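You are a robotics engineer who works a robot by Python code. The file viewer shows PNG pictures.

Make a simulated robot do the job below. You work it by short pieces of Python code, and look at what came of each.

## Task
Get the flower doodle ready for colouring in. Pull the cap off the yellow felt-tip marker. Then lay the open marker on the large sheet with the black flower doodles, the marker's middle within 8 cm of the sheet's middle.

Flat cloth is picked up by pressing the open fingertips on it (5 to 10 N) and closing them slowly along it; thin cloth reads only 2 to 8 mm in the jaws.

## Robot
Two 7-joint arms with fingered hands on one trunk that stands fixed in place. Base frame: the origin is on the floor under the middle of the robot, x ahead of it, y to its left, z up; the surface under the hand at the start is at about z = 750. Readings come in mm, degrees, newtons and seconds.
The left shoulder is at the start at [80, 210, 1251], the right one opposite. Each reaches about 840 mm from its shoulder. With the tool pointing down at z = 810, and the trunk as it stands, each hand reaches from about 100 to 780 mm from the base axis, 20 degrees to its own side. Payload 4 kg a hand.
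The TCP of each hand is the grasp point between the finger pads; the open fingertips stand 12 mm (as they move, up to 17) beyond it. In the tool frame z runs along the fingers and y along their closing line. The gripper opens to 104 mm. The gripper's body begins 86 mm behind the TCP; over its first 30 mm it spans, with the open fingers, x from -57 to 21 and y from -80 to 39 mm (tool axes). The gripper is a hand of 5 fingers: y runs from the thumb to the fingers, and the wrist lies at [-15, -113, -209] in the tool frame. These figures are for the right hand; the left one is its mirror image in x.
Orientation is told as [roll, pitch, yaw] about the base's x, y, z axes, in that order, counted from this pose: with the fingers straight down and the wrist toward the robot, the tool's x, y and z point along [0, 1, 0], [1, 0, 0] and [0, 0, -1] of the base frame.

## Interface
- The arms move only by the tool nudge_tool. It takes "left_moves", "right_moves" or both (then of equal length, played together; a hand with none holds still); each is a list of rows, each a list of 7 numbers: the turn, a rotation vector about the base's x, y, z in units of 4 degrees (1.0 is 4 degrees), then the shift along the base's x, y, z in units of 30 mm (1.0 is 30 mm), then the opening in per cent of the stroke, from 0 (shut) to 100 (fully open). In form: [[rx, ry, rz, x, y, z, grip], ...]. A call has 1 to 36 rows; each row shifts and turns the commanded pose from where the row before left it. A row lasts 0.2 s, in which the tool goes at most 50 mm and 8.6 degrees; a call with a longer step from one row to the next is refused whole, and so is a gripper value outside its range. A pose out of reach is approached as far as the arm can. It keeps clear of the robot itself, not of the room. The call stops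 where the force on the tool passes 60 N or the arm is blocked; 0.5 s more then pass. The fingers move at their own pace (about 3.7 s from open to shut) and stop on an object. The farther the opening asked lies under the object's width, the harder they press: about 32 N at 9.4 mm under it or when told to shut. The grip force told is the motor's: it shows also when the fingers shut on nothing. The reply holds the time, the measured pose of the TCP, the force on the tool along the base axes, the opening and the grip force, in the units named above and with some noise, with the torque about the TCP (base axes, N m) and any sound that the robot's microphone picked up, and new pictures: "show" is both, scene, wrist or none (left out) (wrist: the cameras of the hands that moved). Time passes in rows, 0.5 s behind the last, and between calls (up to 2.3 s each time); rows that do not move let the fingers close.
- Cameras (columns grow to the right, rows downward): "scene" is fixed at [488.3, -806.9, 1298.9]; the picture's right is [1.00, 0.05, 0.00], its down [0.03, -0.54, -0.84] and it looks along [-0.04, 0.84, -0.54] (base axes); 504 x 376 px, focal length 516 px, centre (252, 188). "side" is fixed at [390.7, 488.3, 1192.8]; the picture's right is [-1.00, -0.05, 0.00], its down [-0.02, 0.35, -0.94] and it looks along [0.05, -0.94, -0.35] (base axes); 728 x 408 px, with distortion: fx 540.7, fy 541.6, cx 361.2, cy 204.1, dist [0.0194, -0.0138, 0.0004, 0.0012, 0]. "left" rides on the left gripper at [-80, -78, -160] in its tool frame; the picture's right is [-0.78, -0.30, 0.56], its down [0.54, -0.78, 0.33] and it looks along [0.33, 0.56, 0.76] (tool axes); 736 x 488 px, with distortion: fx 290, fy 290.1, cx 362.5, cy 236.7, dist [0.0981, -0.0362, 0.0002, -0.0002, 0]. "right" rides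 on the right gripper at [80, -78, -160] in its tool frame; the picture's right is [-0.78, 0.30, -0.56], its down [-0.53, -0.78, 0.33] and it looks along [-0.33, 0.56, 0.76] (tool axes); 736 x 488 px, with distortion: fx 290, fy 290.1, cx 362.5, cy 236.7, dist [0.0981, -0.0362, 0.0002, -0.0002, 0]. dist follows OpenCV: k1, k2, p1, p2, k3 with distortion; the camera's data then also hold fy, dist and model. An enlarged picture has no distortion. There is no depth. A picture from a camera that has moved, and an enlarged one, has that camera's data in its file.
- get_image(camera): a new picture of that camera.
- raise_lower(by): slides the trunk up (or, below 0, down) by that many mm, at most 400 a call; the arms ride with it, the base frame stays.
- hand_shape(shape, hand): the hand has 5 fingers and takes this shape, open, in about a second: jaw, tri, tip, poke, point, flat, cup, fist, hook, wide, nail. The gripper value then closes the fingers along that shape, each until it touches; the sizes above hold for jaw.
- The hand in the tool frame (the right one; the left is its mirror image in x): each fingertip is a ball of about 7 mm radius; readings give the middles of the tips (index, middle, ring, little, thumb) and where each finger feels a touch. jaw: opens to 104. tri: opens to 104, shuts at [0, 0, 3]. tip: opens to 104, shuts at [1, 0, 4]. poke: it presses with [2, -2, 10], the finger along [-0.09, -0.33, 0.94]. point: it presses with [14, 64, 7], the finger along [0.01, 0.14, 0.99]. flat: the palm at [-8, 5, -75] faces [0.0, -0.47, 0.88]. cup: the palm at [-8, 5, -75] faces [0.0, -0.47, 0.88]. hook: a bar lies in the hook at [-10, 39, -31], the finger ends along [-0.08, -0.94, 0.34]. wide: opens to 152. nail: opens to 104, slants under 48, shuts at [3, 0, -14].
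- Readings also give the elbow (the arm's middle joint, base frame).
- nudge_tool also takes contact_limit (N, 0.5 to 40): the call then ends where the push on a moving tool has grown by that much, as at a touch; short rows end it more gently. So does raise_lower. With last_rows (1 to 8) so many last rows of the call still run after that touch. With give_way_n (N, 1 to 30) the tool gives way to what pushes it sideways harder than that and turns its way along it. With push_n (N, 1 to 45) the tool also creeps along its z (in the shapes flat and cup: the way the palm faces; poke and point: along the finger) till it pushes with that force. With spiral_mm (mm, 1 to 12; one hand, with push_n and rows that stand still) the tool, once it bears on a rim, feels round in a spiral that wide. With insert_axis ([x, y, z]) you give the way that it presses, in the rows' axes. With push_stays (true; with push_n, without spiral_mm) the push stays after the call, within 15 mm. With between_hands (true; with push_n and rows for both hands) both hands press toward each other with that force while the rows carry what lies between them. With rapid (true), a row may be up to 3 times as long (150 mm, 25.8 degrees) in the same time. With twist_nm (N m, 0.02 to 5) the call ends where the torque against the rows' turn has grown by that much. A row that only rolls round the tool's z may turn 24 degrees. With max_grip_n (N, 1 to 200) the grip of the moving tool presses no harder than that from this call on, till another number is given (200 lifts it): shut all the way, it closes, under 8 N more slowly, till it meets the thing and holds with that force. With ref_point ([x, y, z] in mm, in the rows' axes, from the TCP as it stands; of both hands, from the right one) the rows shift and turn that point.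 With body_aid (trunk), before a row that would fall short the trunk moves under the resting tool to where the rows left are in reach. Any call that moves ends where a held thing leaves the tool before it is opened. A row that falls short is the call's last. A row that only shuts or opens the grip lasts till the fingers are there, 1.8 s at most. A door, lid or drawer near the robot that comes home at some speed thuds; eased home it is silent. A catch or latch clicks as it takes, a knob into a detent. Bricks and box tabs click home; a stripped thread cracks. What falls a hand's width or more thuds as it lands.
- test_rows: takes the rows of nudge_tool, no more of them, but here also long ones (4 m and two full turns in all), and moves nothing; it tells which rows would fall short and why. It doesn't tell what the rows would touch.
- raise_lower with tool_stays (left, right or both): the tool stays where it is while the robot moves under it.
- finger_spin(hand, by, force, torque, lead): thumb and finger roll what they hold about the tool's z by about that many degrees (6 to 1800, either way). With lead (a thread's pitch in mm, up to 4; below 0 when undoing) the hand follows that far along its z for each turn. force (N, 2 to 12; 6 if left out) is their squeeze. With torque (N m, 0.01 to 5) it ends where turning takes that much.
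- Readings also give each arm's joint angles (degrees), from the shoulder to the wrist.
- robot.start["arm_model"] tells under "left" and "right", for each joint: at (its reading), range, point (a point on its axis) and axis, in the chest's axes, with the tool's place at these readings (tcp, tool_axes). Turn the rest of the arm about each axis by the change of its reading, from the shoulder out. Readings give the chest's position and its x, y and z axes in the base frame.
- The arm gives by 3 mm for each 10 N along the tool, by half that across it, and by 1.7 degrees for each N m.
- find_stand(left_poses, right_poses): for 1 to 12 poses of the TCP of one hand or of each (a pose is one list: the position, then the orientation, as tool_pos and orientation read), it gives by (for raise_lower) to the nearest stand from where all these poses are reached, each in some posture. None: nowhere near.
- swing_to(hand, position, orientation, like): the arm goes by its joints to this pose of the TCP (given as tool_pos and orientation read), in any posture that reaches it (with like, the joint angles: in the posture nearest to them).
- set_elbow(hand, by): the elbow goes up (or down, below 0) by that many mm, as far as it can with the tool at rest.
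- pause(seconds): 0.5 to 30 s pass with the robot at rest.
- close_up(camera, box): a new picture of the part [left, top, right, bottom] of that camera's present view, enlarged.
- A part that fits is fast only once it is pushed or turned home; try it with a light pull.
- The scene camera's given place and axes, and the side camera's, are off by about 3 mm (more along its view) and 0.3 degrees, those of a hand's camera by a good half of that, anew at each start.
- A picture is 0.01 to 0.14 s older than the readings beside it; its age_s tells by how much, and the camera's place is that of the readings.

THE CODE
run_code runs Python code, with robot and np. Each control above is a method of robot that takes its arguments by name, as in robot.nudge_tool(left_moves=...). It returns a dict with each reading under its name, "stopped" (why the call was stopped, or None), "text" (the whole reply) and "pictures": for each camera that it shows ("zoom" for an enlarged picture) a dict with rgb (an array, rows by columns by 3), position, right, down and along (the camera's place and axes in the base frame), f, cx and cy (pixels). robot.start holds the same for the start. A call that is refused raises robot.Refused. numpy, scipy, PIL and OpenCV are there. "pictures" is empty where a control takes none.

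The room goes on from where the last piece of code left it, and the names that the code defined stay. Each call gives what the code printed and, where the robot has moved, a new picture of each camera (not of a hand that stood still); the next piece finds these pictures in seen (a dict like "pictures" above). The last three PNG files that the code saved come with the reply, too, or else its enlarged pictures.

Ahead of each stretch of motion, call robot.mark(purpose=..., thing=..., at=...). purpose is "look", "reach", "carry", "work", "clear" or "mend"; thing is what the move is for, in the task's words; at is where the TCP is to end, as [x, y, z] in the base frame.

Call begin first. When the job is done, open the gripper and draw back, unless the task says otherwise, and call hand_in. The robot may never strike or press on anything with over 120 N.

Request:
begin()

```text
The code runs in /workdir/runs/start0.
clock: 0.0
left_tool_pos: [427.1, -40.1, 988.7]
left_orientation: [0.0, 0.0, -0.1]
left_contact_force: [0.4, -0.6, -0.6]
left_torque: [-0.01, 0.03, 0.01]
left_gripper_width: 103.7
left_grip_force: 0.1
left_shape: jaw
left_fingertips: [[-6.7, 58.4, 2.8], [11.3, 58.7, 3.7], [27.9, 60.3, 0.2], [43.2, 57.3, -18.6], [0.0, -58.3, 2.2]]
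left_joint angles: [-38.5, 28.7, -8.7, 105.0, -22.9, -105.5, 35.4]
left_elbow: [180.5, 134.3, 977.9]
right_tool_pos: [356.5, -331.2, 1002.7]
right_orientation: [0.0, 0.2, 0.0]
right_contact_force: [-0.4, -0.1, -0.3]
right_torque: [0.01, -0.02, -0.02]
right_gripper_width: 103.7
right_grip_force: 0.1
right_shape: jaw
right_fingertips: [[5.8, 58.3, 3.1], [-10.9, 59.0, 3.9], [-27.5, 58.9, -0.1], [-43.3, 56.9, -19.1], [0.1, -59.3, 1.9]]
right_joint angles: [33.9, 14.5, 6.4, 130.8, 23.5, -113.6, -24.8]
right_elbow: [130.4, -239.4, 957.3]
trunk travel left (down, up): [-626.0, 214.0]
chest position: [2.3, 0.0, 1251.4]
chest axes: [[1.0, 0.0, -0.0018], [0.0, 1.0, 0.0009], [0.0018, -0.0009, 1.0]]
at 0 s; pictures: scene, right, left, side
```

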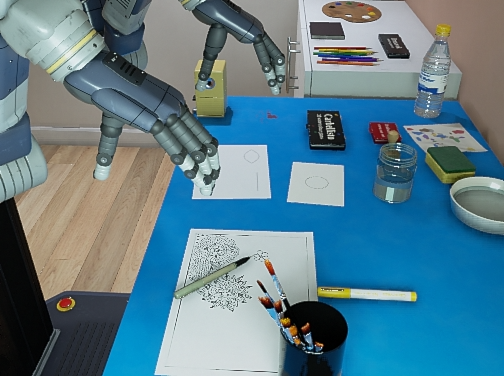

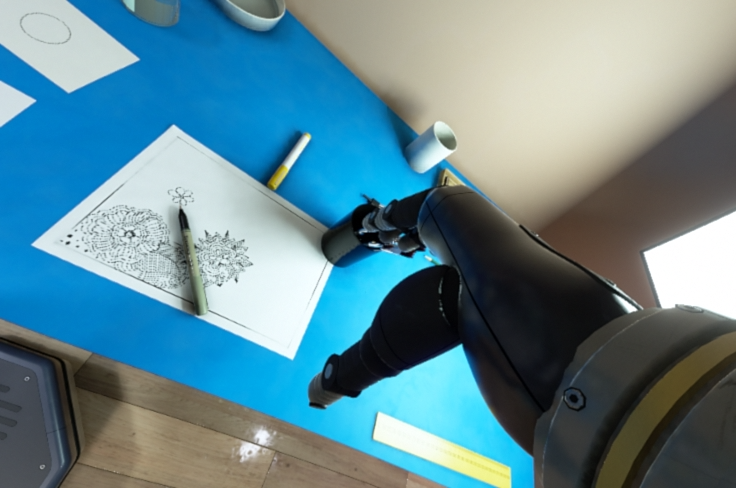

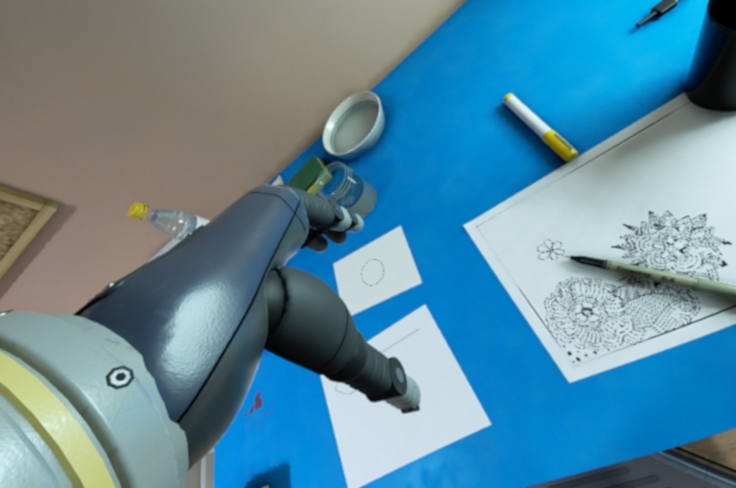

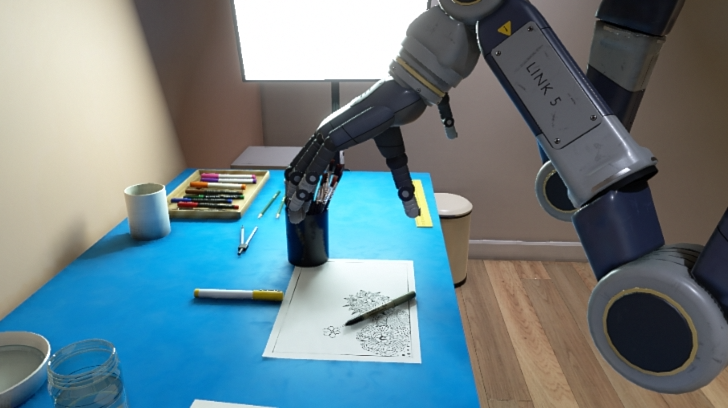

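```python
import numpy as np, cv2
from PIL import Image
print(robot.start.keys())
print(robot.start['arm_model'])
for k,v in robot.start['pictures'].items():
    print(k,{a:b for a,b in v.items() if a!='rgb'})
z1=robot.close_up(camera='scene',box=[305,255,425,335])
z2=robot.close_up(camera='side',box=[180,260,300,330])
z3=robot.close_up(camera='left',box=[480,75,600,175])
z4=robot.close_up(camera='right',box=[230,110,350,210])
for i,z in enumerate([z1,z2,z3,z4]):
    p=z['pictures']['zoom']; print({a:b for a,b in p.items() if a!='rgb'},p['rgb'].shape)
    Image.fromarray(p['rgb']).save(f'z{i+1}.png')
```

```text
dict_keys(['stopped', 'text', 'clock', 'left_tool_pos', 'left_orientation', 'left_contact_force', 'left_torque', 'left_gripper_width', 'left_grip_force', 'left_shape', 'left_fingertips', 'left_joint angles', 'left_elbow', 'right_tool_pos', 'right_orientation', 'right_contact_force', 'right_torque', 'right_gripper_width', 'right_grip_force', 'right_shape', 'right_fingertips', 'right_joint angles', 'right_elbow', 'trunk travel left (down, up)', 'chest position', 'chest axes', 'pictures', 'arm_model'])
{'left': {'at': [-38.51, 28.71, -8.73, 105.04, -22.91, -105.47, 35.41], 'range': [[-107.0, 107.0], [-66.0, 124.0], [-147.0, 147.0], [2.0, 147.0], [-164.0, 164.0], [-115.0, 115.0], [-172.0, 172.0]], 'point': [[77.6, 211.2, 70.0], [77.7, 211.2, 0.0], [111.7, 184.2, -78.8], [179.3, 134.3, -272.3], [213.6, 90.0, -191.9], [308.5, -23.8, -51.6], [350.8, -23.9, -107.4]], 'axis': [[-0.0018, 0.0009, 1.0], [-0.6227, -0.7825, -0.0004], [-0.3774, 0.2999, 0.8761], [-0.7195, -0.6905, -0.0736], [-0.465, 0.5578, -0.6875], [-0.462, -0.8153, -0.3491], [-0.6038, 0.0009, 0.7971]], 'slides': [False, False, False, False, False, False, False], 'tcp': [422.5, -39.0, -260.5], 'tool_axes': [[0.0001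, 1.0, -0.001], [1.0, -0.0001, 0.0025], [0.0025, -0.001, -1.0]]}, 'right': {'at': [33.87, 14.49, 6.37, 130.81, 23.46, -113.64, -24.83], 'range': [[-107.0, 107.0], [-66.0, 124.0], [-147.0, 147.0], [2.0, 147.0], [-164.0, 164.0], [-115.0, 115.0], [-172.0, 172.0]], 'point': [[77.6, -208.8, 70.4], [77.7, -208.8, 0.4], [96.6, -221.5, -86.7], [125.9, -238.4, -294.9], [153.4, -264.9, -204.6], [239.3, -343.2, -36.9], [281.5, -343.2, -92.7]], 'axis': [[0.0018, -0.0009, -1.0], [-0.5573, -0.8303, -0.0002], [0.2095, -0.1403, -0.9677], [-0.6429, -0.7654, -0.0282], [0.4207, -0.3837, 0.8221], [-0.335, -0.9078, -0.2523], [0.6036, -0.0012, -0.7973]], 'slides': [False, False, False, False, False, False, False], 'tcp': [353.2, -328.5, -245.9], 'tool_axes': [[0.0002, 1.0, -0.0013], [1.0, -0.0002, 0.0022], [0.0022, -0.0013, -1.0]]}}
scene {'position': array([ 488.3, -806.9, 1298.9]), 'right': array([0.9987, 0.0516, 0.    ]), 'down': array([ 0.028 , -0.541 , -0.8405]), 'along': array([-0.0434,  0.8394, -0.5418]), 'f': 516.5, 'cx': 252.0, 'cy': 188.0, 'age_s': 0.051}
right {'position': array([ 278.7, -250.4, 1163.4]), 'right': array([ 0.2971, -0.777 ,  0.5551]), 'down': array([-0.7774, -0.5344, -0.3318]), 'along': array([ 0.5544, -0.3329, -0.7629]), 'f': 290.0, 'cx': 362.5, 'cy': 236.7, 'fy': 290.1, 'dist': array([ 0.0981, -0.0362,  0.0002, -0.0002,  0.    ]), 'model': 'radial', 'age_s': 0.026}
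left {'position': array([ 349. , -123.2, 1148. ]), 'right': array([-0.2969, -0.7766, -0.5557]), 'down': array([-0.7772,  0.5346, -0.3318]), 'along': array([ 0.5548,  0.3334, -0.7623]), 'f': 290.0, 'cx': 362.5, 'cy': 236.7, 'fy': 290.1, 'dist': array([ 0.0981, -0.0362,  0.0002, -0.0002,  0.    ]), 'model': 'radial', 'age_s': 0.049}
side {'position': array([ 390.7,  488.3, 1192.8]), 'right': array([-0.9987, -0.0515,  0.    ]), 'down': array([-0.018 ,  0.3499, -0.9366]), 'along': array([ 0.0482, -0.9354, -0.3503]), 'f': 540.7, 'cx': 361.2, 'cy': 204.1, 'fy': 541.6, 'dist': array([ 0.0194, -0.0138,  0.0004,  0.0012,  0.    ]), 'model': 'radial', 'age_s': 0.042}
{'position': array([ 488.3, -806.9, 1298.9]), 'right': array([0.9987, 0.0516, 0.    ]), 'down': array([ 0.028 , -0.541 , -0.8405]), 'along': array([-0.0434,  0.8394, -0.5418]), 'f': 2169.4, 'cx': -222.6, 'cy': -261.4, 'age_s': 0.051} (376, 504, 3)
{'position': array([ 390.7,  488.3, 1192.8]), 'right': array([-0.9987, -0.0515,  0.    ]), 'down': array([-0.018 ,  0.3499, -0.9366]), 'along': array([ 0.0482, -0.9354, -0.3503]), 'f': 3166.2, 'cx': 1072.9, 'cy': -326.4, 'age_s': 0.042} (409, 728, 3)
{'position': array([ 349. , -123.2, 1148. ]), 'right': array([-0.2969, -0.7766, -0.5557]), 'down': array([-0.7772,  0.5346, -0.3318]), 'along': array([ 0.5548,  0.3334, -0.7623]), 'f': 1451.0, 'cx': -483.0, 'cy': 781.0, 'age_s': 0.049} (486, 736, 3)
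{'position': array([ 278.7, -250.4, 1163.4]), 'right': array([ 0.2971, -0.777 ,  0.5551]), 'down': array([-0.7774, -0.5344, -0.3318]), 'along': array([ 0.5544, -0.3329, -0.7629]), 'f': 1433.3, 'cx': 719.4, 'cy': 615.8, 'age_s': 0.026} (486, 736, 3)
at 0 s; pictures: z2.png, z3.png, z4.png
```

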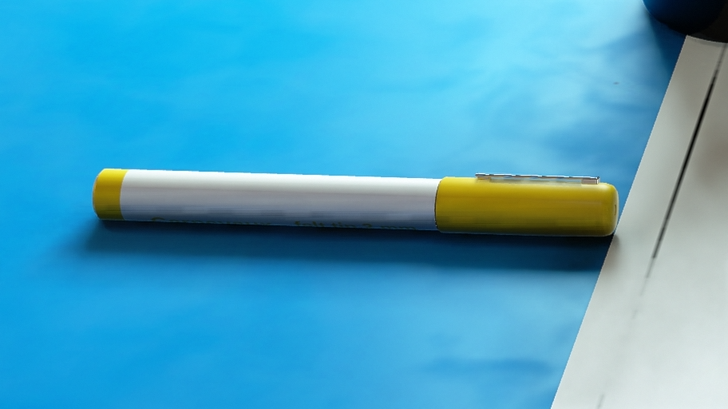

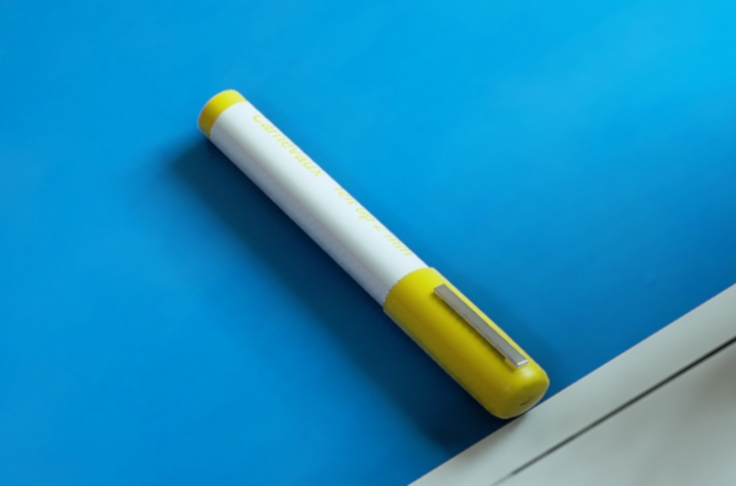

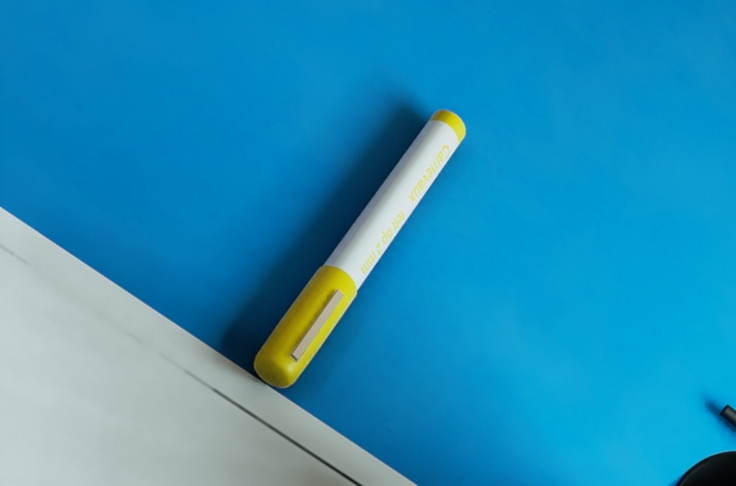

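```python
def ray(p,u,v):
    fx=p['f']; fy=p.get('fy',fx)
    if 'dist' in p:
        K=np.array([[fx,0,p['cx']],[0,fy,p['cy']],[0,0,1.]])
        x,y=cv2.undistortPoints(np.array([[[u,v]]],float),K,np.array(p['dist'],float))[0,0]
    else: x,y=(u-p['cx'])/fx,(v-p['cy'])/fy
    d=np.array(p['right'])*x+np.array(p['down'])*y+np.array(p['along'])
    return np.array(p['position'],float),d/np.linalg.norm(d)
def onz(p,u,v,z):
    o,d=ray(p,u,v); return o+d*(z-o[2])/d[2]
def tri(*obs):
    A=np.zeros((3,3));b=np.zeros(3);R=[ray(*o) for o in obs]
    for o,d in R:
        M=np.eye(3)-np.outer(d,d);A+=M;b+=M@o
    X=np.linalg.solve(A,b)
    return X.round(1),[round(float(np.linalg.norm(np.cross(X-o,d))),1) for o,d in R]
def proj(p,X):
    q=np.array(X,float)-p['position'];x,y,z=q@p['right'],q@p['down'],q@p['along'];x/=z;y/=z
    if 'dist' in p:
        k1,k2,p1,p2,k3=p['dist'];r=x*x+y*y;s=1+k1*r+k2*r*r+k3*r**3
        x,y=x*s+2*p1*x*y+p2*(r+2*x*x),y*s+p1*(r+2*y*y)+2*p2*x*y
    return np.array([p['cx']+p['f']*x,p['cy']+p.get('fy',p['f'])*y])
Z=[z['pictures']['zoom'] for z in (z1,z2,z3,z4)]
S=robot.start['pictures']
print('tail',tri((Z[1],95,194),(Z[2],212,103),(Z[3],452,118)))
print('cap end',tri((Z[1],617,209),(Z[2],530,399),(Z[3],273,374)))
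print('cap mouth',tri((Z[1],437,204),(Z[2],409,291),(Z[3],339,280)))
for nm,pts in dict(tail=[(1,95,194),(2,212,103),(3,452,118)],cap=[(1,617,209),(2,530,399),(3,273,374)],mouth=[(1,437,204),(2,409,291),(3,339,280)]).items():
    print(nm,[onz(Z[i],u,v,758).round(1) for i,u,v in pts])
print('sheet far-left',tri((S['scene'],313,232),(S['side'],262,357),(S['left'],463,225),(S['right'],174,124)))
print('sheet near-left',tri((S['scene'],191,229),(S['side'],421,363),(S['left'],569,382),(S['right'],32,245)))
print('sheet near-right',tri((S['scene'],155,374),(S['side'],413,261),(S['right'],293,359)))
print('pen tip',tri((S['scene'],250,257),(S['side'],345,325),(S['left'],569,257),(S['right'],181,207)))
print('pen end',tri((S['scene'],175,296),(S['side'],415,294),(S['right'],202,314)))
Image.fromarray(Z[0]['rgb']).save('z1.png')
a=robot.close_up(camera='side',box=[110,150,450,380]);Image.fromarray(a['pictures']['zoom']['rgb']).save('a.png')
b=robot.close_up(camera='scene',box=[140,200,430,376]);Image.fromarray(b['pictures']['zoom']['rgb']).save('b.png')
```

```text
tail (array([ 693.9, -251.6,  759.3]), [0.8, 0.3, 1.1])
cap end (array([ 551. , -250.8,  759.8]), [0.5, 0.3, 0.2])
cap mouth (array([ 599.2, -251. ,  758.9]), [1.7, 1.0, 0.7])
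tail [array([ 695.7, -255. ,  758. ]), array([ 695.4, -252. ,  758. ]), array([ 693.7, -251.7,  758. ])]
cap [array([ 552.2, -254.3,  758. ]), array([ 551.6, -251.4,  758. ]), array([ 552. , -250.7,  758. ])]
mouth [array([ 601.4, -254.5,  758. ]), array([ 598.6, -250.8,  758. ]), array([ 599. , -251.1,  758. ])]
sheet far-left (array([ 553.2, -103.2,  755. ]), [4.3, 1.4, 1.7, 1.8])
sheet near-left (array([ 344.3, -103.4,  754. ]), [3.3, 1.7, 1.2, 1.9])
sheet near-right (array([ 343.9, -397.3,  753.4]), [1.8, 1.5, 0.8])
pen tip (array([ 449.8, -177. ,  759.4]), [3.2, 1.8, 1.4, 1.0])
pen end (array([ 346.6, -268.2,  760. ]), [2.0, 2.2, 1.2])
at 0 s; pictures: z1.png, a.png, b.png
```

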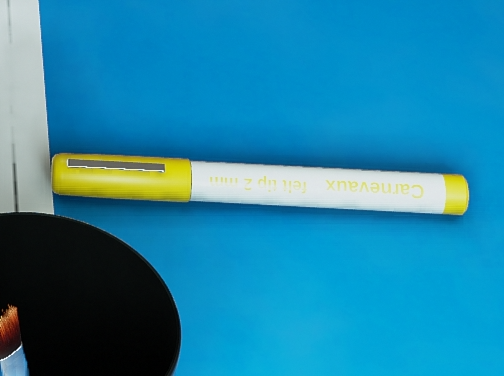

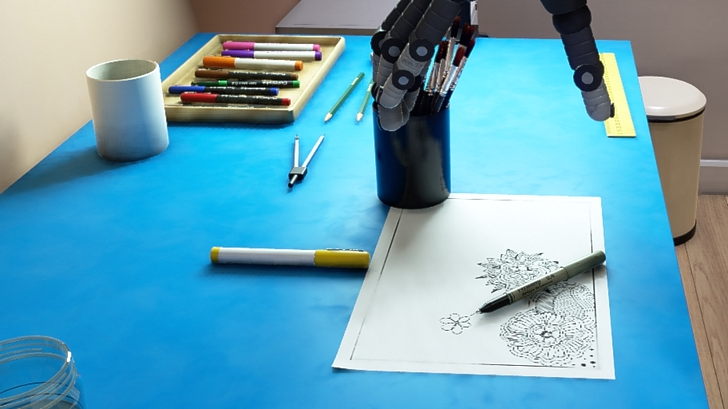

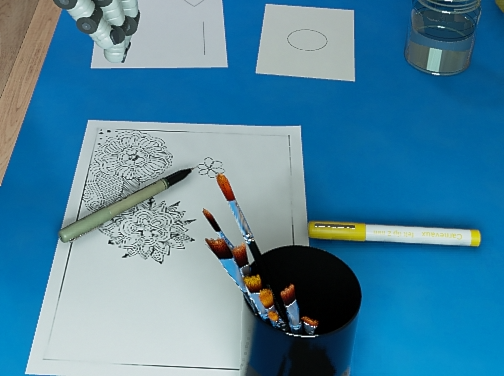

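```python
from scipy.spatial.transform import Rotation as Rot, Slerp
A=a['pictures']['zoom'];B=b['pictures']['zoom']
print('cup base front',onz(A,414,209,751),'left',onz(A,378,195,751),'right',onz(A,450,192,751))
print('jar base',onz(S['scene'],392,194,751),'bowl',onz(S['scene'],485,215,751))
for nm,(u,v) in dict(fl=(332,367),nl=(615,379),nr=(601,197)).items(): print(nm,onz(A,u,v,751).round(1))
for nm,(u,v) in dict(fl=(301,126),nl=(88,120),nr=(26,373)).items(): print(nm,onz(B,u,v,751).round(1))
print('fl',tri((A,332,367),(B,301,126)),'nl',tri((A,615,379),(B,88,120)),'nr',tri((A,601,197),(B,26,373)))
c=robot.close_up(camera='right',box=[310,170,450,280]);C=c['pictures']['zoom'];Image.fromarray(C['rgb']).save('c.png')
d=robot.close_up(camera='side',box=[260,130,400,230]);D=d['pictures']['zoom'];Image.fromarray(D['rgb']).save('d.png')
e=robot.close_up(camera='side',box=[260,0,520,240]);Image.fromarray(e['pictures']['zoom']['rgb']).save('e.png')
R0=np.array([[0,1,0],[1,0,0],[0,0,-1.]]).T
def Rof(o): return Rot.from_euler('xyz',o,degrees=True).as_matrix()@R0
def oof(R): return Rot.from_matrix(R@R0.T).as_euler('xyz',degrees=True)
def row(p0,Ra,p1,Rb,g):
    return list(Rot.from_matrix(Rb@Ra.T).as_rotvec(degrees=True)/4)+list((np.array(p1,float)-np.array(p0,float))/30)+[g]
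p0=np.array(robot.start['right_tool_pos']);Rr=Rof(robot.start['right_orientation'])
t=robot.test_rows(right_moves=[row(p0,Rr,[580,-251,830],Rof([0,0,-90]),40),row([580,-251,830],np.eye(3),[580,-251,763],np.eye(3),40)])
print(t)
```

```text
cup base front [ 528.92445161 -366.14717758  751.        ] left [ 570.3131441 -395.3131433  751.       ] right [ 497.22933071 -406.03889508  751.        ]
jar base [714.41604078  34.57491578 751.        ] bowl [870.49663924 -26.4031269  751.        ]
fl [ 553.4 -107.9  751. ]
nl [ 343.  -104.4  751. ]
nr [ 341.8 -402.5  751. ]
fl [557.4 -93.2 751. ]
nl [344.3 -94.4 751. ]
nr [ 345.1 -395.3  751. ]
fl (array([ 554.1, -101.2,  756.4]), [2.6, 2.6]) nl (array([344.3, -99.1, 754.7]), [0.9, 0.9]) nr (array([ 343.8, -396.9,  753.3]), [1.8, 1.8])
{'stopped': None, 'text': 'every row is in reach\nright fingertips at the last pose, as now bent (base frame): [[585.0, -307.0, 761.0], [568.0, -308.0, 760.0], [551.0, -308.0, 764.0], [536.0, -306.0, 783.0], [579.0, -190.0, 762.0]]', 'every row is in reach': '', 'right fingertips at the last pose, as now bent (base frame)': [[585.0, -307.0, 761.0], [568.0, -308.0, 760.0], [551.0, -308.0, 764.0], [536.0, -306.0, 783.0], [579.0, -190.0, 762.0]], 'pictures': {}}
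at 0 s; pictures: scene, side, c.png, d.png, e.png
```

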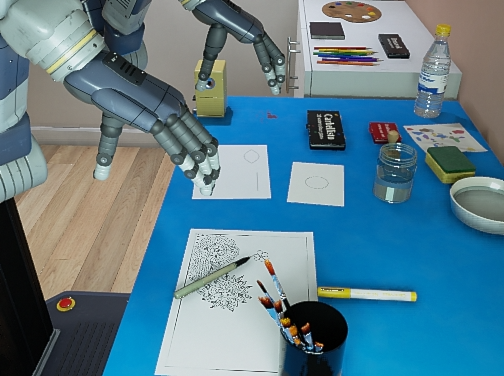

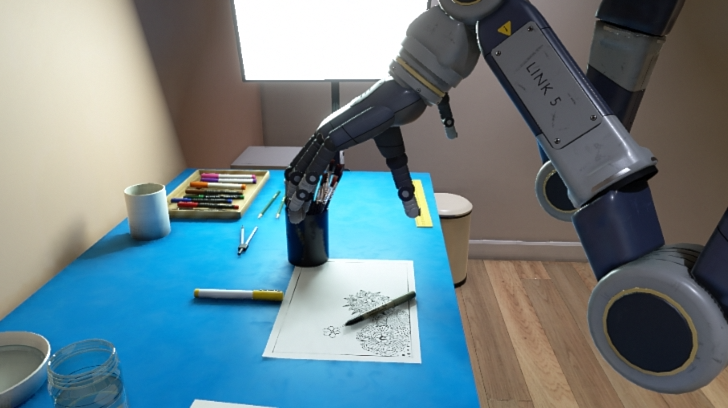

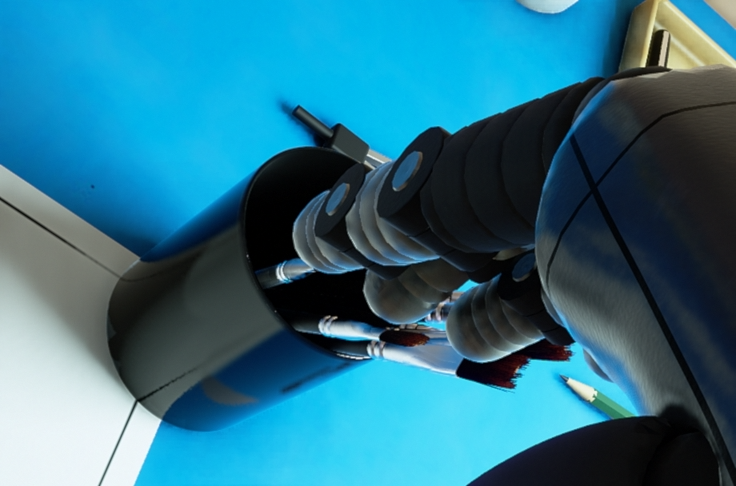

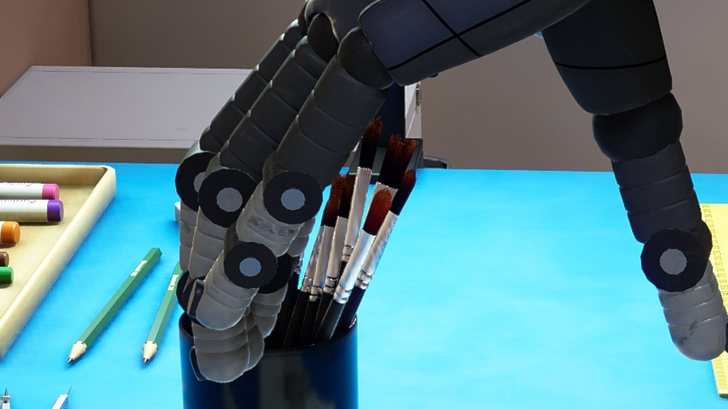

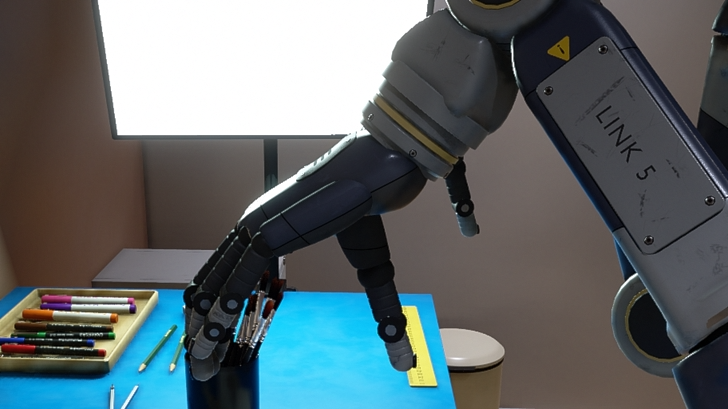

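```python
print('brush1',tri((B,219,175),(D,387,189)))
print('brush2',tri((B,204,208),(D,414,170)))
print('brush3',tri((B,212,239),(D,405,137)))
print('cup rim',tri((B,305,245),(D,268,352)))
AM=robot.start['arm_model']
def fk(side,q,chest=None,axes=None):
    m=AM[side];chest=np.array(robot.start['chest position'] if chest is None else chest);ax=np.array(robot.start['chest axes'] if axes is None else axes).T
    R=np.eye(3);t=np.zeros(3);pts=[]
    for i in range(7):
        a_=np.array(m['axis'][i]);p=np.array(m['point'][i]);pts.append(R@p+t)
        Ri=Rot.from_rotvec(a_/np.linalg.norm(a_)*np.radians(q[i]-m['at'][i])).as_matrix()
        t=R@(p-Ri@p)+t;R=R@Ri
    return ax@(R@np.array(m['tcp'])+t)+chest, ax@R@np.array(m['tool_axes']).T,[ax@p+chest for p in pts]
pl0=np.array(robot.start['left_tool_pos']);Rl0=Rof(robot.start['left_orientation'])
def rotabout(ax,deg): return Rot.from_rotvec(np.array(ax,float)/np.linalg.norm(ax)*np.radians(deg)).as_matrix()
I=np.eye(3)
def trial(PR,yaw,rel,d=68,rp=0):
    Rb=Rof([0,0,yaw]);u=Rb[:,0]
    RR=rotabout(u,-rp)@Rb
    RL=rotabout(u,-rel-rp)@Rb
    PL=np.array(PR)+u*d
    pre=PL-RL[:,2]*70+u*60
    G=[580,-251,763];RG=Rof([0,0,-90])
    rr=[row(p0,Rr,[580,-251,830],RG,40),row([580,-251,830],I,G,I,40),row(G,I,[580,-251,810],I,15),row([580,-251,810],RG,PR,RR,15),[0]*6+[15],[0]*6+[15]]
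    ll=[row(pl0,Rl0,pre,RL,40),[0]*6+[40],[0]*6+[40],[0]*6+[40],row(pre,I,PL,I,40),row(PL,I,PL+u*60,I,15)]
    t=robot.test_rows(left_moves=ll,right_moves=rr)
    print(PR,yaw,rel,rp,'Lz',RL[:,2].round(2),'pre',pre.round(),'\n',t['text'],'\n')
trial([520,-150,870],-45,50)
trial([500,-130,870],-30,50)
trial([500,-130,870],-30,30)
trial([500,-130,870],-30,0)
```

```text
brush1 (array([ 479.4, -368.4,  920.7]), [1.9, 1.9])
brush2 (array([ 471. , -398.3,  919.6]), [1.9, 1.9])
brush3 (array([ 477.2, -429.6,  924.8]), [1.7, 1.7])
cup rim (array([ 534.2, -360.5,  852.4]), [6.7, 6.7])
[520, -150, 870] -45 50 0 Lz [ 0.54 -0.54 -0.64] pre [573. -22. 915.] 
 every row is in reach
left fingertips at the last pose, as now bent (base frame): [[632.0, -91.0, 913.0], [645.0, -80.0, 913.0], [656.0, -67.0, 916.0], [654.0, -44.0, 926.0], [583.0, -34.0, 824.0]]
right fingertips at the last pose, as now bent (base frame): [[565.0, -185.0, 868.0], [553.0, -198.0, 867.0], [541.0, -210.0, 871.0], [529.0, -219.0, 890.0], [478.0, -106.0, 869.0]] 

[500, -130, 870] -30 50 0 Lz [ 0.66 -0.38 -0.64] pre [518.   8. 915.] 
 every row is in reach
left fingertips at the last pose, as now bent (base frame): [[593.0, -44.0, 913.0], [603.0, -30.0, 913.0], [609.0, -14.0, 916.0], [603.0, 7.0, 926.0], [530.0, -1.0, 824.0]]
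right fingertips at the last pose, as now bent (base frame): [[553.0, -152.0, 868.0], [545.0, -167.0, 867.0], [536.0, -182.0, 871.0], [527.0, -194.0, 890.0], [448.0, -99.0, 869.0]] 

[500, -130, 870] -30 30 0 Lz [ 0.43 -0.25 -0.87] pre [534.  -2. 931.] 
 every row is in reach
left fingertips at the last pose, as now bent (base frame): [[604.0, -50.0, 897.0], [613.0, -36.0, 896.0], [621.0, -21.0, 900.0], [618.0, -1.0, 915.0], [519.0, 6.0, 839.0]]
right fingertips at the last pose, as now bent (base frame): [[553.0, -152.0, 868.0], [545.0, -167.0, 867.0], [536.0, -182.0, 871.0], [527.0, -194.0, 890.0], [448.0, -99.0, 869.0]] 

[500, -130, 870] -30 0 0 Lz [ 0.  0. -1.] pre [564. -19. 940.] 
 every row is in reach
left fingertips at the last pose, as now bent (base frame): [[609.0, -53.0, 867.0], [619.0, -39.0, 866.0], [628.0, -25.0, 870.0], [633.0, -10.0, 889.0], [511.0, 11.0, 868.0]]
right fingertips at the last pose, as now bent (base frame): [[553.0, -152.0, 868.0], [545.0, -167.0, 867.0], [536.0, -182.0, 871.0], [527.0, -194.0, 890.0], [448.0, -99.0, 869.0]]
at 0 s; pictures: scene, side
```

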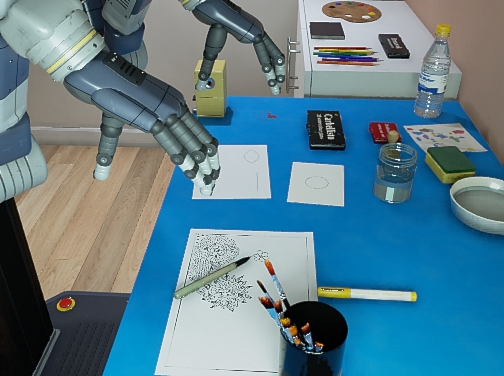

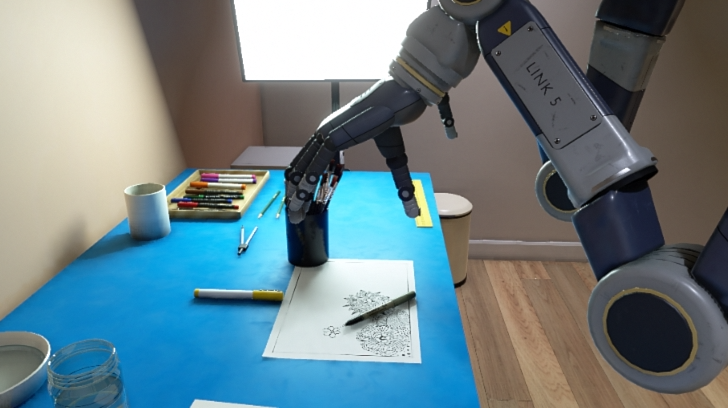

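```python
def bez(P,s):
    P=[np.array(p,float) for p in P]
    while len(P)>1: P=[P[i]*(1-s)+P[i+1]*s for i in range(len(P)-1)]
    return P[0]
def ss(t): t=np.clip(t,0,1); return t*t*(3-2*t)
def path(P,Ra,Rb,n,r0=0.,r1=1.,t0=0.,t1=1.):
    sl=Slerp([0,1],Rot.from_matrix([Ra,Rb]))
    return [(bez(P,ss((i/n-t0)/(t1-t0))),sl(ss((i/n-r0)/(r1-r0))).as_matrix()) for i in range(n+1)]
def rows(ps,g):
    n=len(ps)-1; g=[g]*n if np.isscalar(g) else g
    return [[float(x) for x in row(ps[i][0],ps[i][1],ps[i+1][0],ps[i+1][1],g[i])] for i in range(n)]
def spheres(side,p,R):
    s=[]
    for x in (8,-11,-28,-45):
        for y,z in ((59,3),(62,-20),(55,-45),(35,-70),(15,-90),(-10,-105)): s.append((x,y,z,13))
    for y,z in ((-59,3),(-52,-30),(-42,-65),(-35,-95)): s.append((0,y,z,15))
    for t in np.linspace(0,1,4): s.append((-15,-58-55*t,-135-74*t,50))
    s.append((80,-78,-160,32));s.append((45,-78,-160,25))
    s=np.array(s,float)
    if side=='left': s[:,0]*=-1
    return s[:,:3]@R.T+p,s[:,3]
OB=[]
for tip in ([479,-368,921],[471,-398,920],[477,-430,925],[500,-455,930],[530,-455,925]):
    for t in np.linspace(0,1,8): OB.append(list(np.array(tip)*t+np.array([533,-402,800])*(1-t))+[7])
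for z in (770,800,830,850): OB.append([533,-402,z,40]);OB.append([714,35,z-10,42])
OB=np.array(OB)
def dist(a_,ra,b_,rb): return float((np.linalg.norm(a_[:,None]-b_[None],axis=2)-ra[:,None]-rb[None]).min())
def clear(L,Rr_):
    out=[]
    for l,r in zip(L,Rr_):
        sl=spheres('left',*l);sr=spheres('right',*r)
        out.append([dist(*sl,*sr),dist(*sl,OB[:,:3],OB[:,3]),dist(*sr,OB[:,:3],OB[:,3])])
    out=np.array(out);print('hand-hand',out[:,0].round(),'\nleft-obst',out[:,1].min().round(),'right-obst',out[:,2].round())
RG=Rof([0,0,-90]);RH=Rof([0,0,-45]);u=RH[:,0];RLH=rotabout(u,-60)@RH
n=20
PRp=path([p0,[430,-235,1000],[580,-215,960],[580,-251,795]],Rr,RG,n,r1=.85)
LW=np.array([500,60,950.])
PLp=path([pl0,[450,30,980],LW],Rl0,RLH,n,r1=.8,t1=.7)
clear(PLp,PRp)
print(robot.test_rows(left_moves=rows(PLp,100),right_moves=rows(PRp,36))['text'])
print(np.abs(np.array(rows(PLp,100))).max(0),np.abs(np.array(rows(PRp,100))).max(0))
print(max(np.linalg.norm(r[:3])*4 for r in rows(PLp,100)),max(np.linalg.norm(r[:3])*4 for r in rows(PRp,100)))
```

```text
hand-hand [ 85.  83.  79.  74.  74.  83. 102. 132. 155. 148. 145. 147. 148. 134.
 121. 114. 111. 110. 111. 113. 113.] 
left-obst 169.0 right-obst [79. 79. 78. 75. 71. 67. 61. 56. 50. 46. 44. 46. 50. 55. 54. 50. 46. 42.
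 39. 38. 37.]
every row is in reach
left fingertips at the last pose, as now bent (base frame): [[516.0, 34.0, 999.0], [529.0, 45.0, 999.0], [539.0, 59.0, 1002.0], [537.0, 82.0, 1009.0], [478.0, 80.0, 898.0]]
right fingertips at the last pose, as now bent (base frame): [[585.0, -307.0, 793.0], [568.0, -308.0, 792.0], [551.0, -308.0, 796.0], [536.0, -306.0, 815.0], [579.0, -190.0, 794.0]]
[  0.54935742   1.32299944   0.94751409   0.2769828    0.38342258
   0.15444458 100.        ] [3.46099505e-03 3.46099505e-03 1.98300208e+00 7.22612664e-01
 4.09528522e-01 7.26159614e-01 1.00000000e+02]
6.87011387582822 7.932032479682456
at 0 s; pictures: scene, side
```

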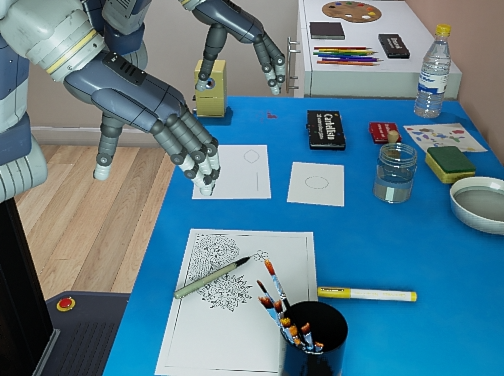

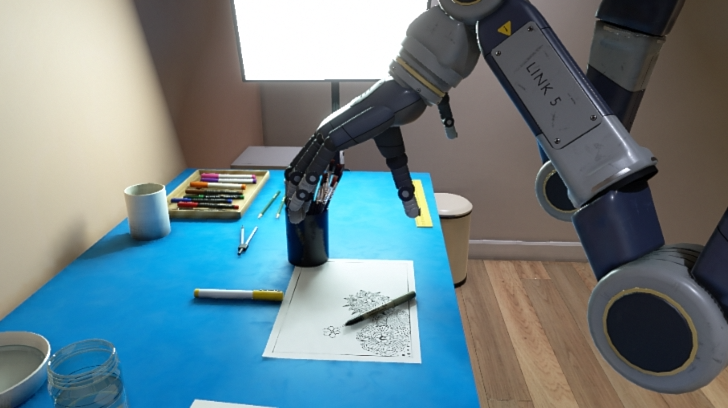

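```python
print('sharpener',onz(S['scene'],212,124,751))
n=22
PRp=path([p0,[430,-235,1000],[580,-215,960],[580,-251,795]],Rr,RG,n,r1=.85)
LW=np.array([500,45,980.])
PLp=path([pl0,[450,30,988],LW],Rl0,RLH,n,r1=.8,t1=.7)
clear(PLp,PRp)
robot.mark(purpose='reach',thing='cap of the yellow felt-tip marker',at=[580,-251,765])
r=robot.hand_shape(shape='tri',hand='right')
print(r['right_fingertips'])
r=robot.nudge_tool(left_moves=rows(PLp,100),right_moves=rows(PRp,34))
print(r['text'])
```

```text
sharpener [332.79685978 322.86917611 751.        ]
hand-hand [ 85.  84.  80.  75.  72.  75.  87. 107. 135. 141. 132. 125. 124. 126.
 110.  97.  91.  89.  91.  94.  97. 100. 101.] 
left-obst 188.0 right-obst [79. 79. 78. 76. 73. 69. 64. 59. 54. 50. 46. 44. 45. 49. 54. 57. 51. 49.
 44. 41. 39. 37. 37.]
[[7.6, 58.0, 3.3], [-9.1, 59.5, 4.2], [-24.5, -8.6, -50.4], [-35.6, -8.2, -55.3], [0.1, -59.3, 1.9]]
clock: 6.3
left_tool_pos: [497.3, 45.5, 980.7]
left_orientation: [-0.5, -60.0, -44.5]
left_contact_force: [-0.1, 0.8, 1.0]
left_torque: [0.01, 0.03, -0.04]
left_gripper_width: 103.7
left_grip_force: 0.1
left_shape: jaw
left_fingertips: [[-6.7, 58.4, 2.8], [11.3, 58.7, 3.7], [27.9, 60.3, 0.2], [43.2, 57.3, -18.6], [0.0, -58.3, 2.2]]
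left_joint angles: [-15.8, -4.3, 17.7, 96.9, 98.3, -46.6, -92.6]
left_elbow: [37.8, 215.8, 953.6]
right_tool_pos: [578.3, -248.0, 796.4]
right_orientation: [0.2, -0.4, -90.1]
right_contact_force: [0.3, -0.3, -0.5]
right_torque: [0.02, 0.01, -0.01]
right_gripper_width: 34.7
right_grip_force: 0.0
right_shape: tri
right_fingertips: [[8.2, 24.9, 3.8], [-9.0, 24.7, 3.5], [-25.2, -7.6, -55.1], [-35.9, -7.9, -61.8], [-0.5, -25.2, 2.6]]
right_joint angles: [-7.3, 42.4, -4.6, 42.0, -33.6, -91.6, 101.9]
right_elbow: [265.4, -188.3, 1015.9]
left joints allow a turn about the tool's z of: [300.0, -30.0]
right joints allow a turn about the tool's z of: [30.0, -180.0]
trunk travel left (down, up): [-626.0, 214.0]
chest position: [3.2, 1.0, 1251.2]
chest axes: [[1.0, 0.0, -0.0023], [0.0, 1.0, -0.0001], [0.0023, 0.0001, 1.0]]
at 6 s; pictures: scene, right, left, side
```

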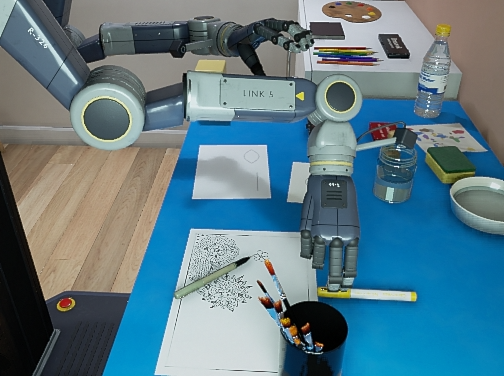

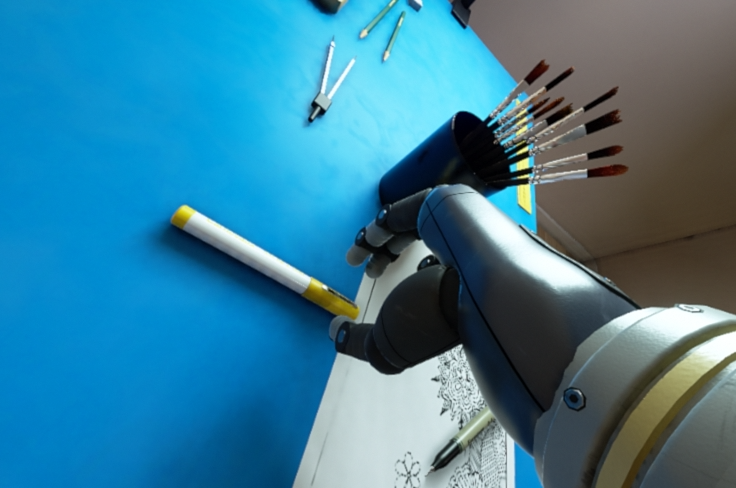

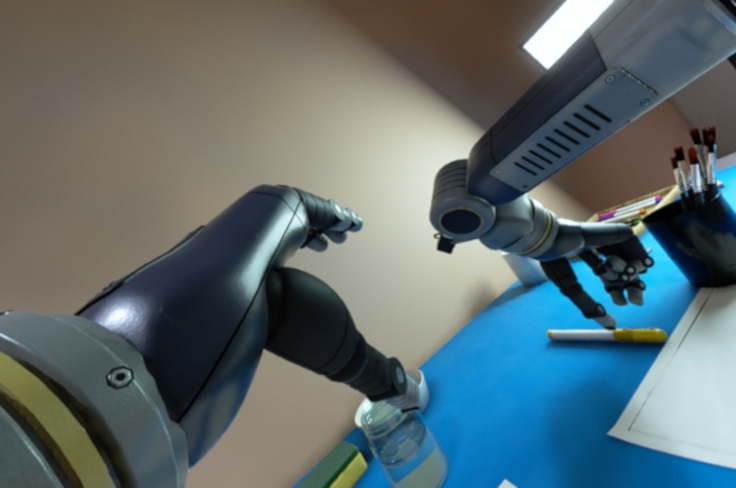

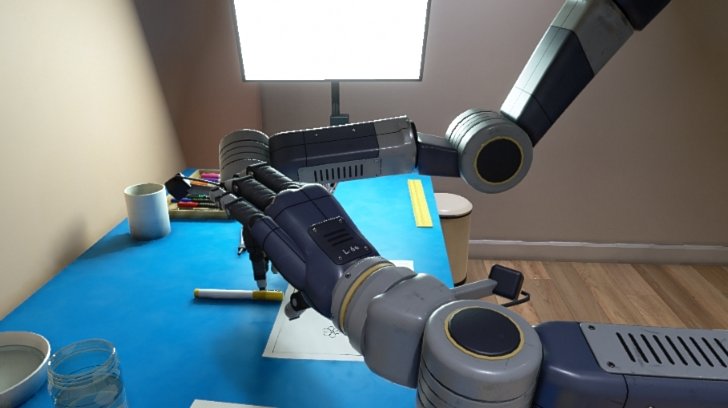

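```python
from PIL import ImageDraw
def zoom(cam,box,name,pts=()):
    z=robot.close_up(camera=cam,box=box);p=z['pictures']['zoom']
    im=Image.fromarray(p['rgb']);dr=ImageDraw.Draw(im)
    for X in pts:
        x,y=proj(p,X);dr.line([x-5,y,x+5,y],fill=(255,0,0));dr.line([x,y-5,x,y+5],fill=(255,0,0))
    im.save(name);return p
def pose(r,s): return np.array(r[s+'_tool_pos'],float),Rof(r[s+'_orientation'])
def tips(r,s):
    p,R=pose(r,s);return np.array(r[s+'_fingertips'])@R.T+p
M=[[693.9,-251.6,759.3],[599.2,-251,759.3],[551,-250.8,759.8]]
T=tips(r,'right');print(T.round(1))
pts=M+list(T[[0,1,4]])
E1=zoom('right',[160,190,400,350],'a.png',pts)
E2=zoom('left',[535,270,685,370],'b.png',pts)
E3=zoom('side',[180,255,300,325],'c.png',pts)
```

```text
[[ 586.5 -272.9  792.8]
 [ 569.3 -272.7  793. ]
 [ 552.9 -240.   851.4]
 [ 542.2 -239.6  858. ]
 [ 577.9 -222.8  793.6]]
at 6 s; pictures: a.png, b.png, c.png
```

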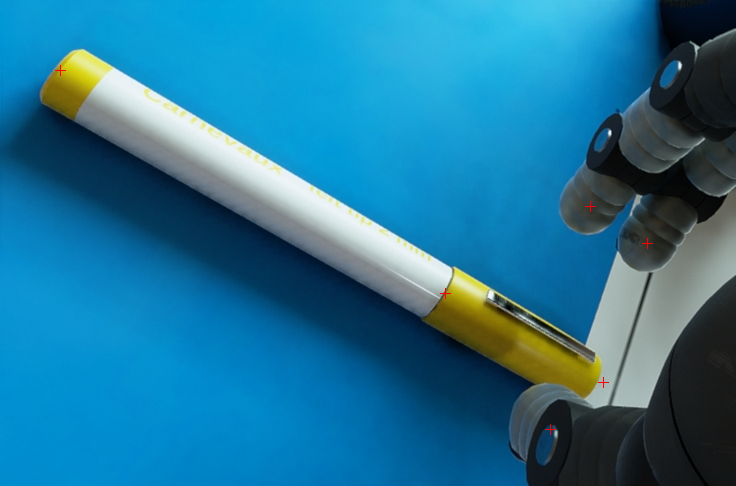

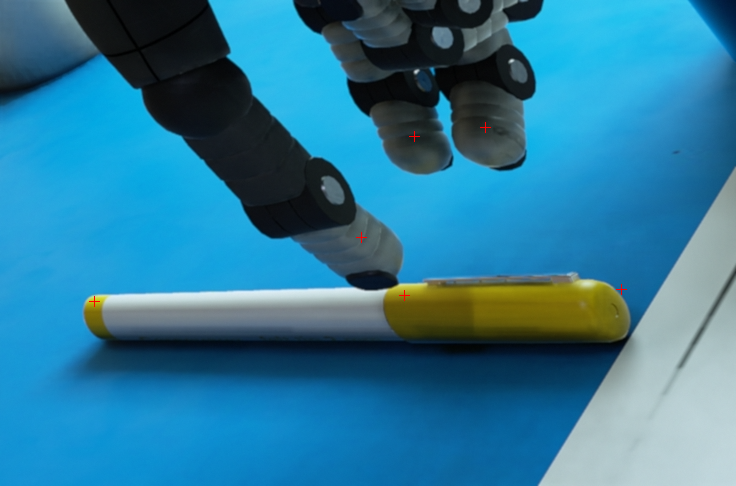

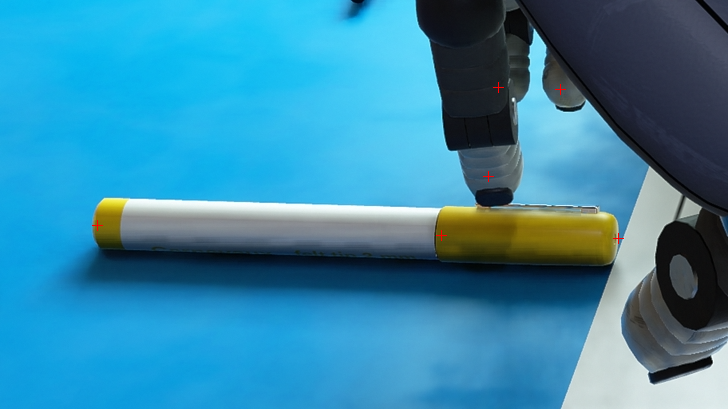

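```python
def brief(r,s):
    print(s,'pos',r[s+'_tool_pos'],'ori',r[s+'_orientation'],'F',r[s+'_contact_force'],'T',r[s+'_torque'],'w',r[s+'_gripper_width'],'gf',r[s+'_grip_force'],'stopped',r['stopped'])
dz=[3,5,5,5,5,3.5,2.5,1.5,1,1,1,.8,.8,.8]
rw=[]
for i,h in enumerate(dz):
    f=1/5 if i<5 else 0
    rw.append([0,0,0,-1.0*f/30,-2.5*f/30,-h/30,34])
r=robot.nudge_tool(right_moves=rw,contact_limit=2.5)
print(r['text'])
T=tips(r,'right');print(T.round(1))
E1=zoom('right',[250,220,430,340],'a.png')
E2=zoom('left',[575,290,685,365],'b.png')
E3=zoom('scene',[300,250,390,318],'c.png')
```

```text
clock: 9.7
left_tool_pos: [497.4, 45.5, 981.2]
left_orientation: [-0.5, -60.0, -44.5]
left_contact_force: [-0.4, -0.1, -0.2]
left_torque: [0.01, 0.0, 0.0]
left_gripper_width: 103.7
left_grip_force: 0.1
left_shape: jaw
left_fingertips: [[-6.7, 58.4, 2.8], [11.3, 58.7, 3.7], [27.9, 60.3, 0.2], [43.2, 57.3, -18.6], [0.0, -58.3, 2.2]]
left_joint angles: [-15.8, -4.2, 17.7, 97.0, 98.2, -46.6, -92.5]
left_elbow: [37.8, 215.8, 953.6]
right_tool_pos: [578.7, -251.9, 762.1]
right_orientation: [0.2, -0.4, -90.1]
right_contact_force: [0.0, 0.0, 0.2]
right_torque: [0.0, -0.01, -0.01]
right_gripper_width: 34.8
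right_grip_force: 0.0
right_shape: tri
right_fingertips: [[8.2, 24.9, 3.8], [-9.0, 24.7, 3.5], [-25.2, -7.6, -55.1], [-35.9, -7.9, -61.8], [-0.5, -25.2, 2.6]]
right_joint angles: [-7.1, 42.5, -4.6, 35.3, -33.7, -86.0, 105.4]
right_elbow: [263.9, -185.6, 1015.3]
right joints allow a turn about the tool's z of: [20.0, -170.0]
trunk travel left (down, up): [-626.0, 214.0]
chest position: [3.3, 1.0, 1251.2]
chest axes: [[1.0, 0.0, -0.0024], [0.0, 1.0, 0.0], [0.0024, 0.0, 1.0]]
stopped in row 14 (right hand): the force on the tool changed by as much as was asked; the commanded pose now lies on the row's line, as far along as the tool got
[[ 586.9 -276.8  758.5]
 [ 569.7 -276.6  758.7]
 [ 553.3 -243.9  817.1]
 [ 542.6 -243.5  823.7]
 [ 578.3 -226.7  759.3]]
at 10 s; pictures: scene, right, side, a.png, b.png, c.png
```

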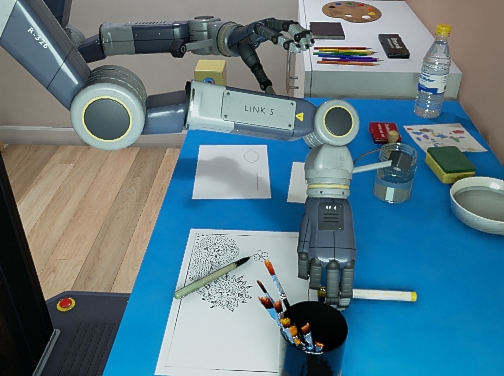

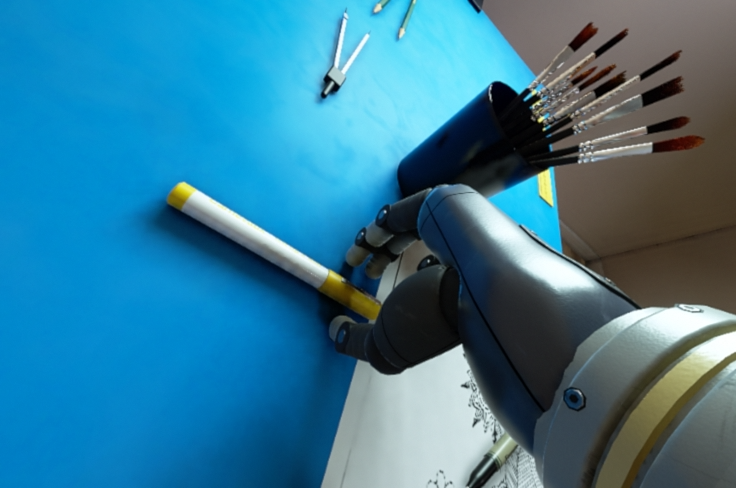

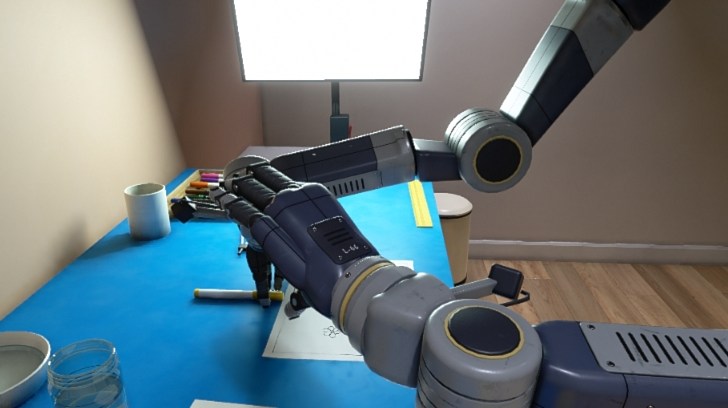

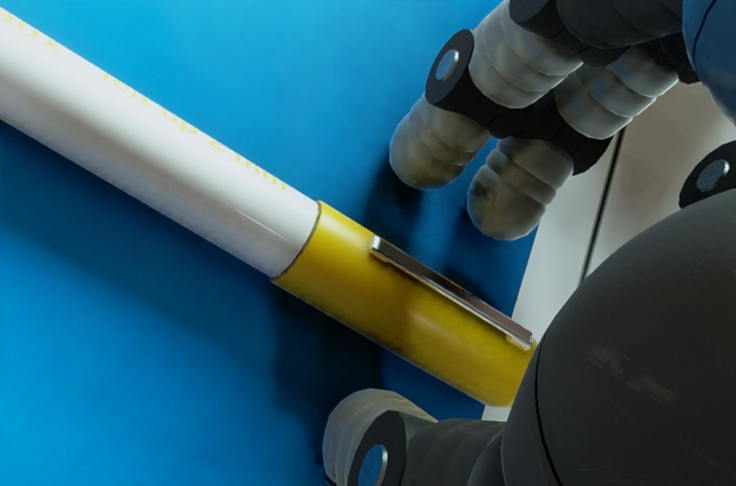

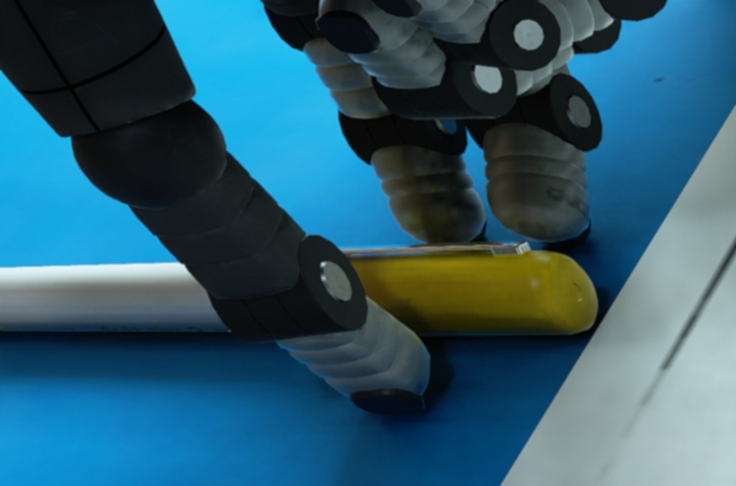

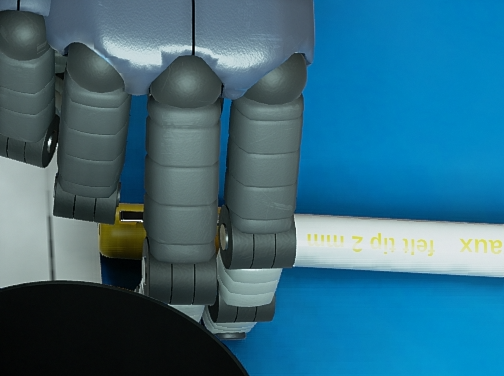

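```python
r=robot.nudge_tool(right_moves=[[0,0,0,0,0,0,0]])
def side_text(r,s): print('\n'.join(l for l in r['text'].split('\n') if not l.startswith(('left' if s=='right' else 'right','trunk','chest'))))
side_text(r,'right')
T=tips(r,'right');print(T.round(1))
E1=zoom('right',[250,220,430,340],'a.png')
E2=zoom('left',[535,270,685,370],'b.png')
E3=zoom('side',[180,255,300,325],'c.png')
```

```text
clock: 11.8
right_tool_pos: [578.6, -251.9, 762.1]
right_orientation: [0.2, -0.4, -90.1]
right_contact_force: [-0.2, 0.2, 0.2]
right_mean force: [-0.07, 0.03, 0.51]
right_torque: [0.02, 0.01, 0.03]
right_gripper_width: 7.2
right_grip_force: 31.7
right_shape: tri
right_fingertips: [[4.6, 10.9, 4.1], [-9.0, 8.9, 3.2], [-25.5, -6.6, -61.1], [-36.1, -7.8, -67.6], [1.6, -11.8, 3.7]]
right_touch: [[5.2, 6.5, 3.9], [-7.5, 4.8, 3.3], -, -, [0.8, -7.9, 2.9]]
right_joint angles: [-7.1, 42.5, -4.6, 35.3, -33.7, -86.0, 105.4]
right_elbow: [263.9, -185.6, 1015.3]
right joints allow a turn about the tool's z of: [20.0, -170.0]
[[ 583.2 -262.8  758.1]
 [ 569.6 -260.8  758.9]
 [ 552.9 -244.8  823.1]
 [ 542.3 -243.6  829.5]
 [ 580.2 -240.1  758.3]]
at 12 s; pictures: scene, right, side, a.png, b.png, c.png
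```

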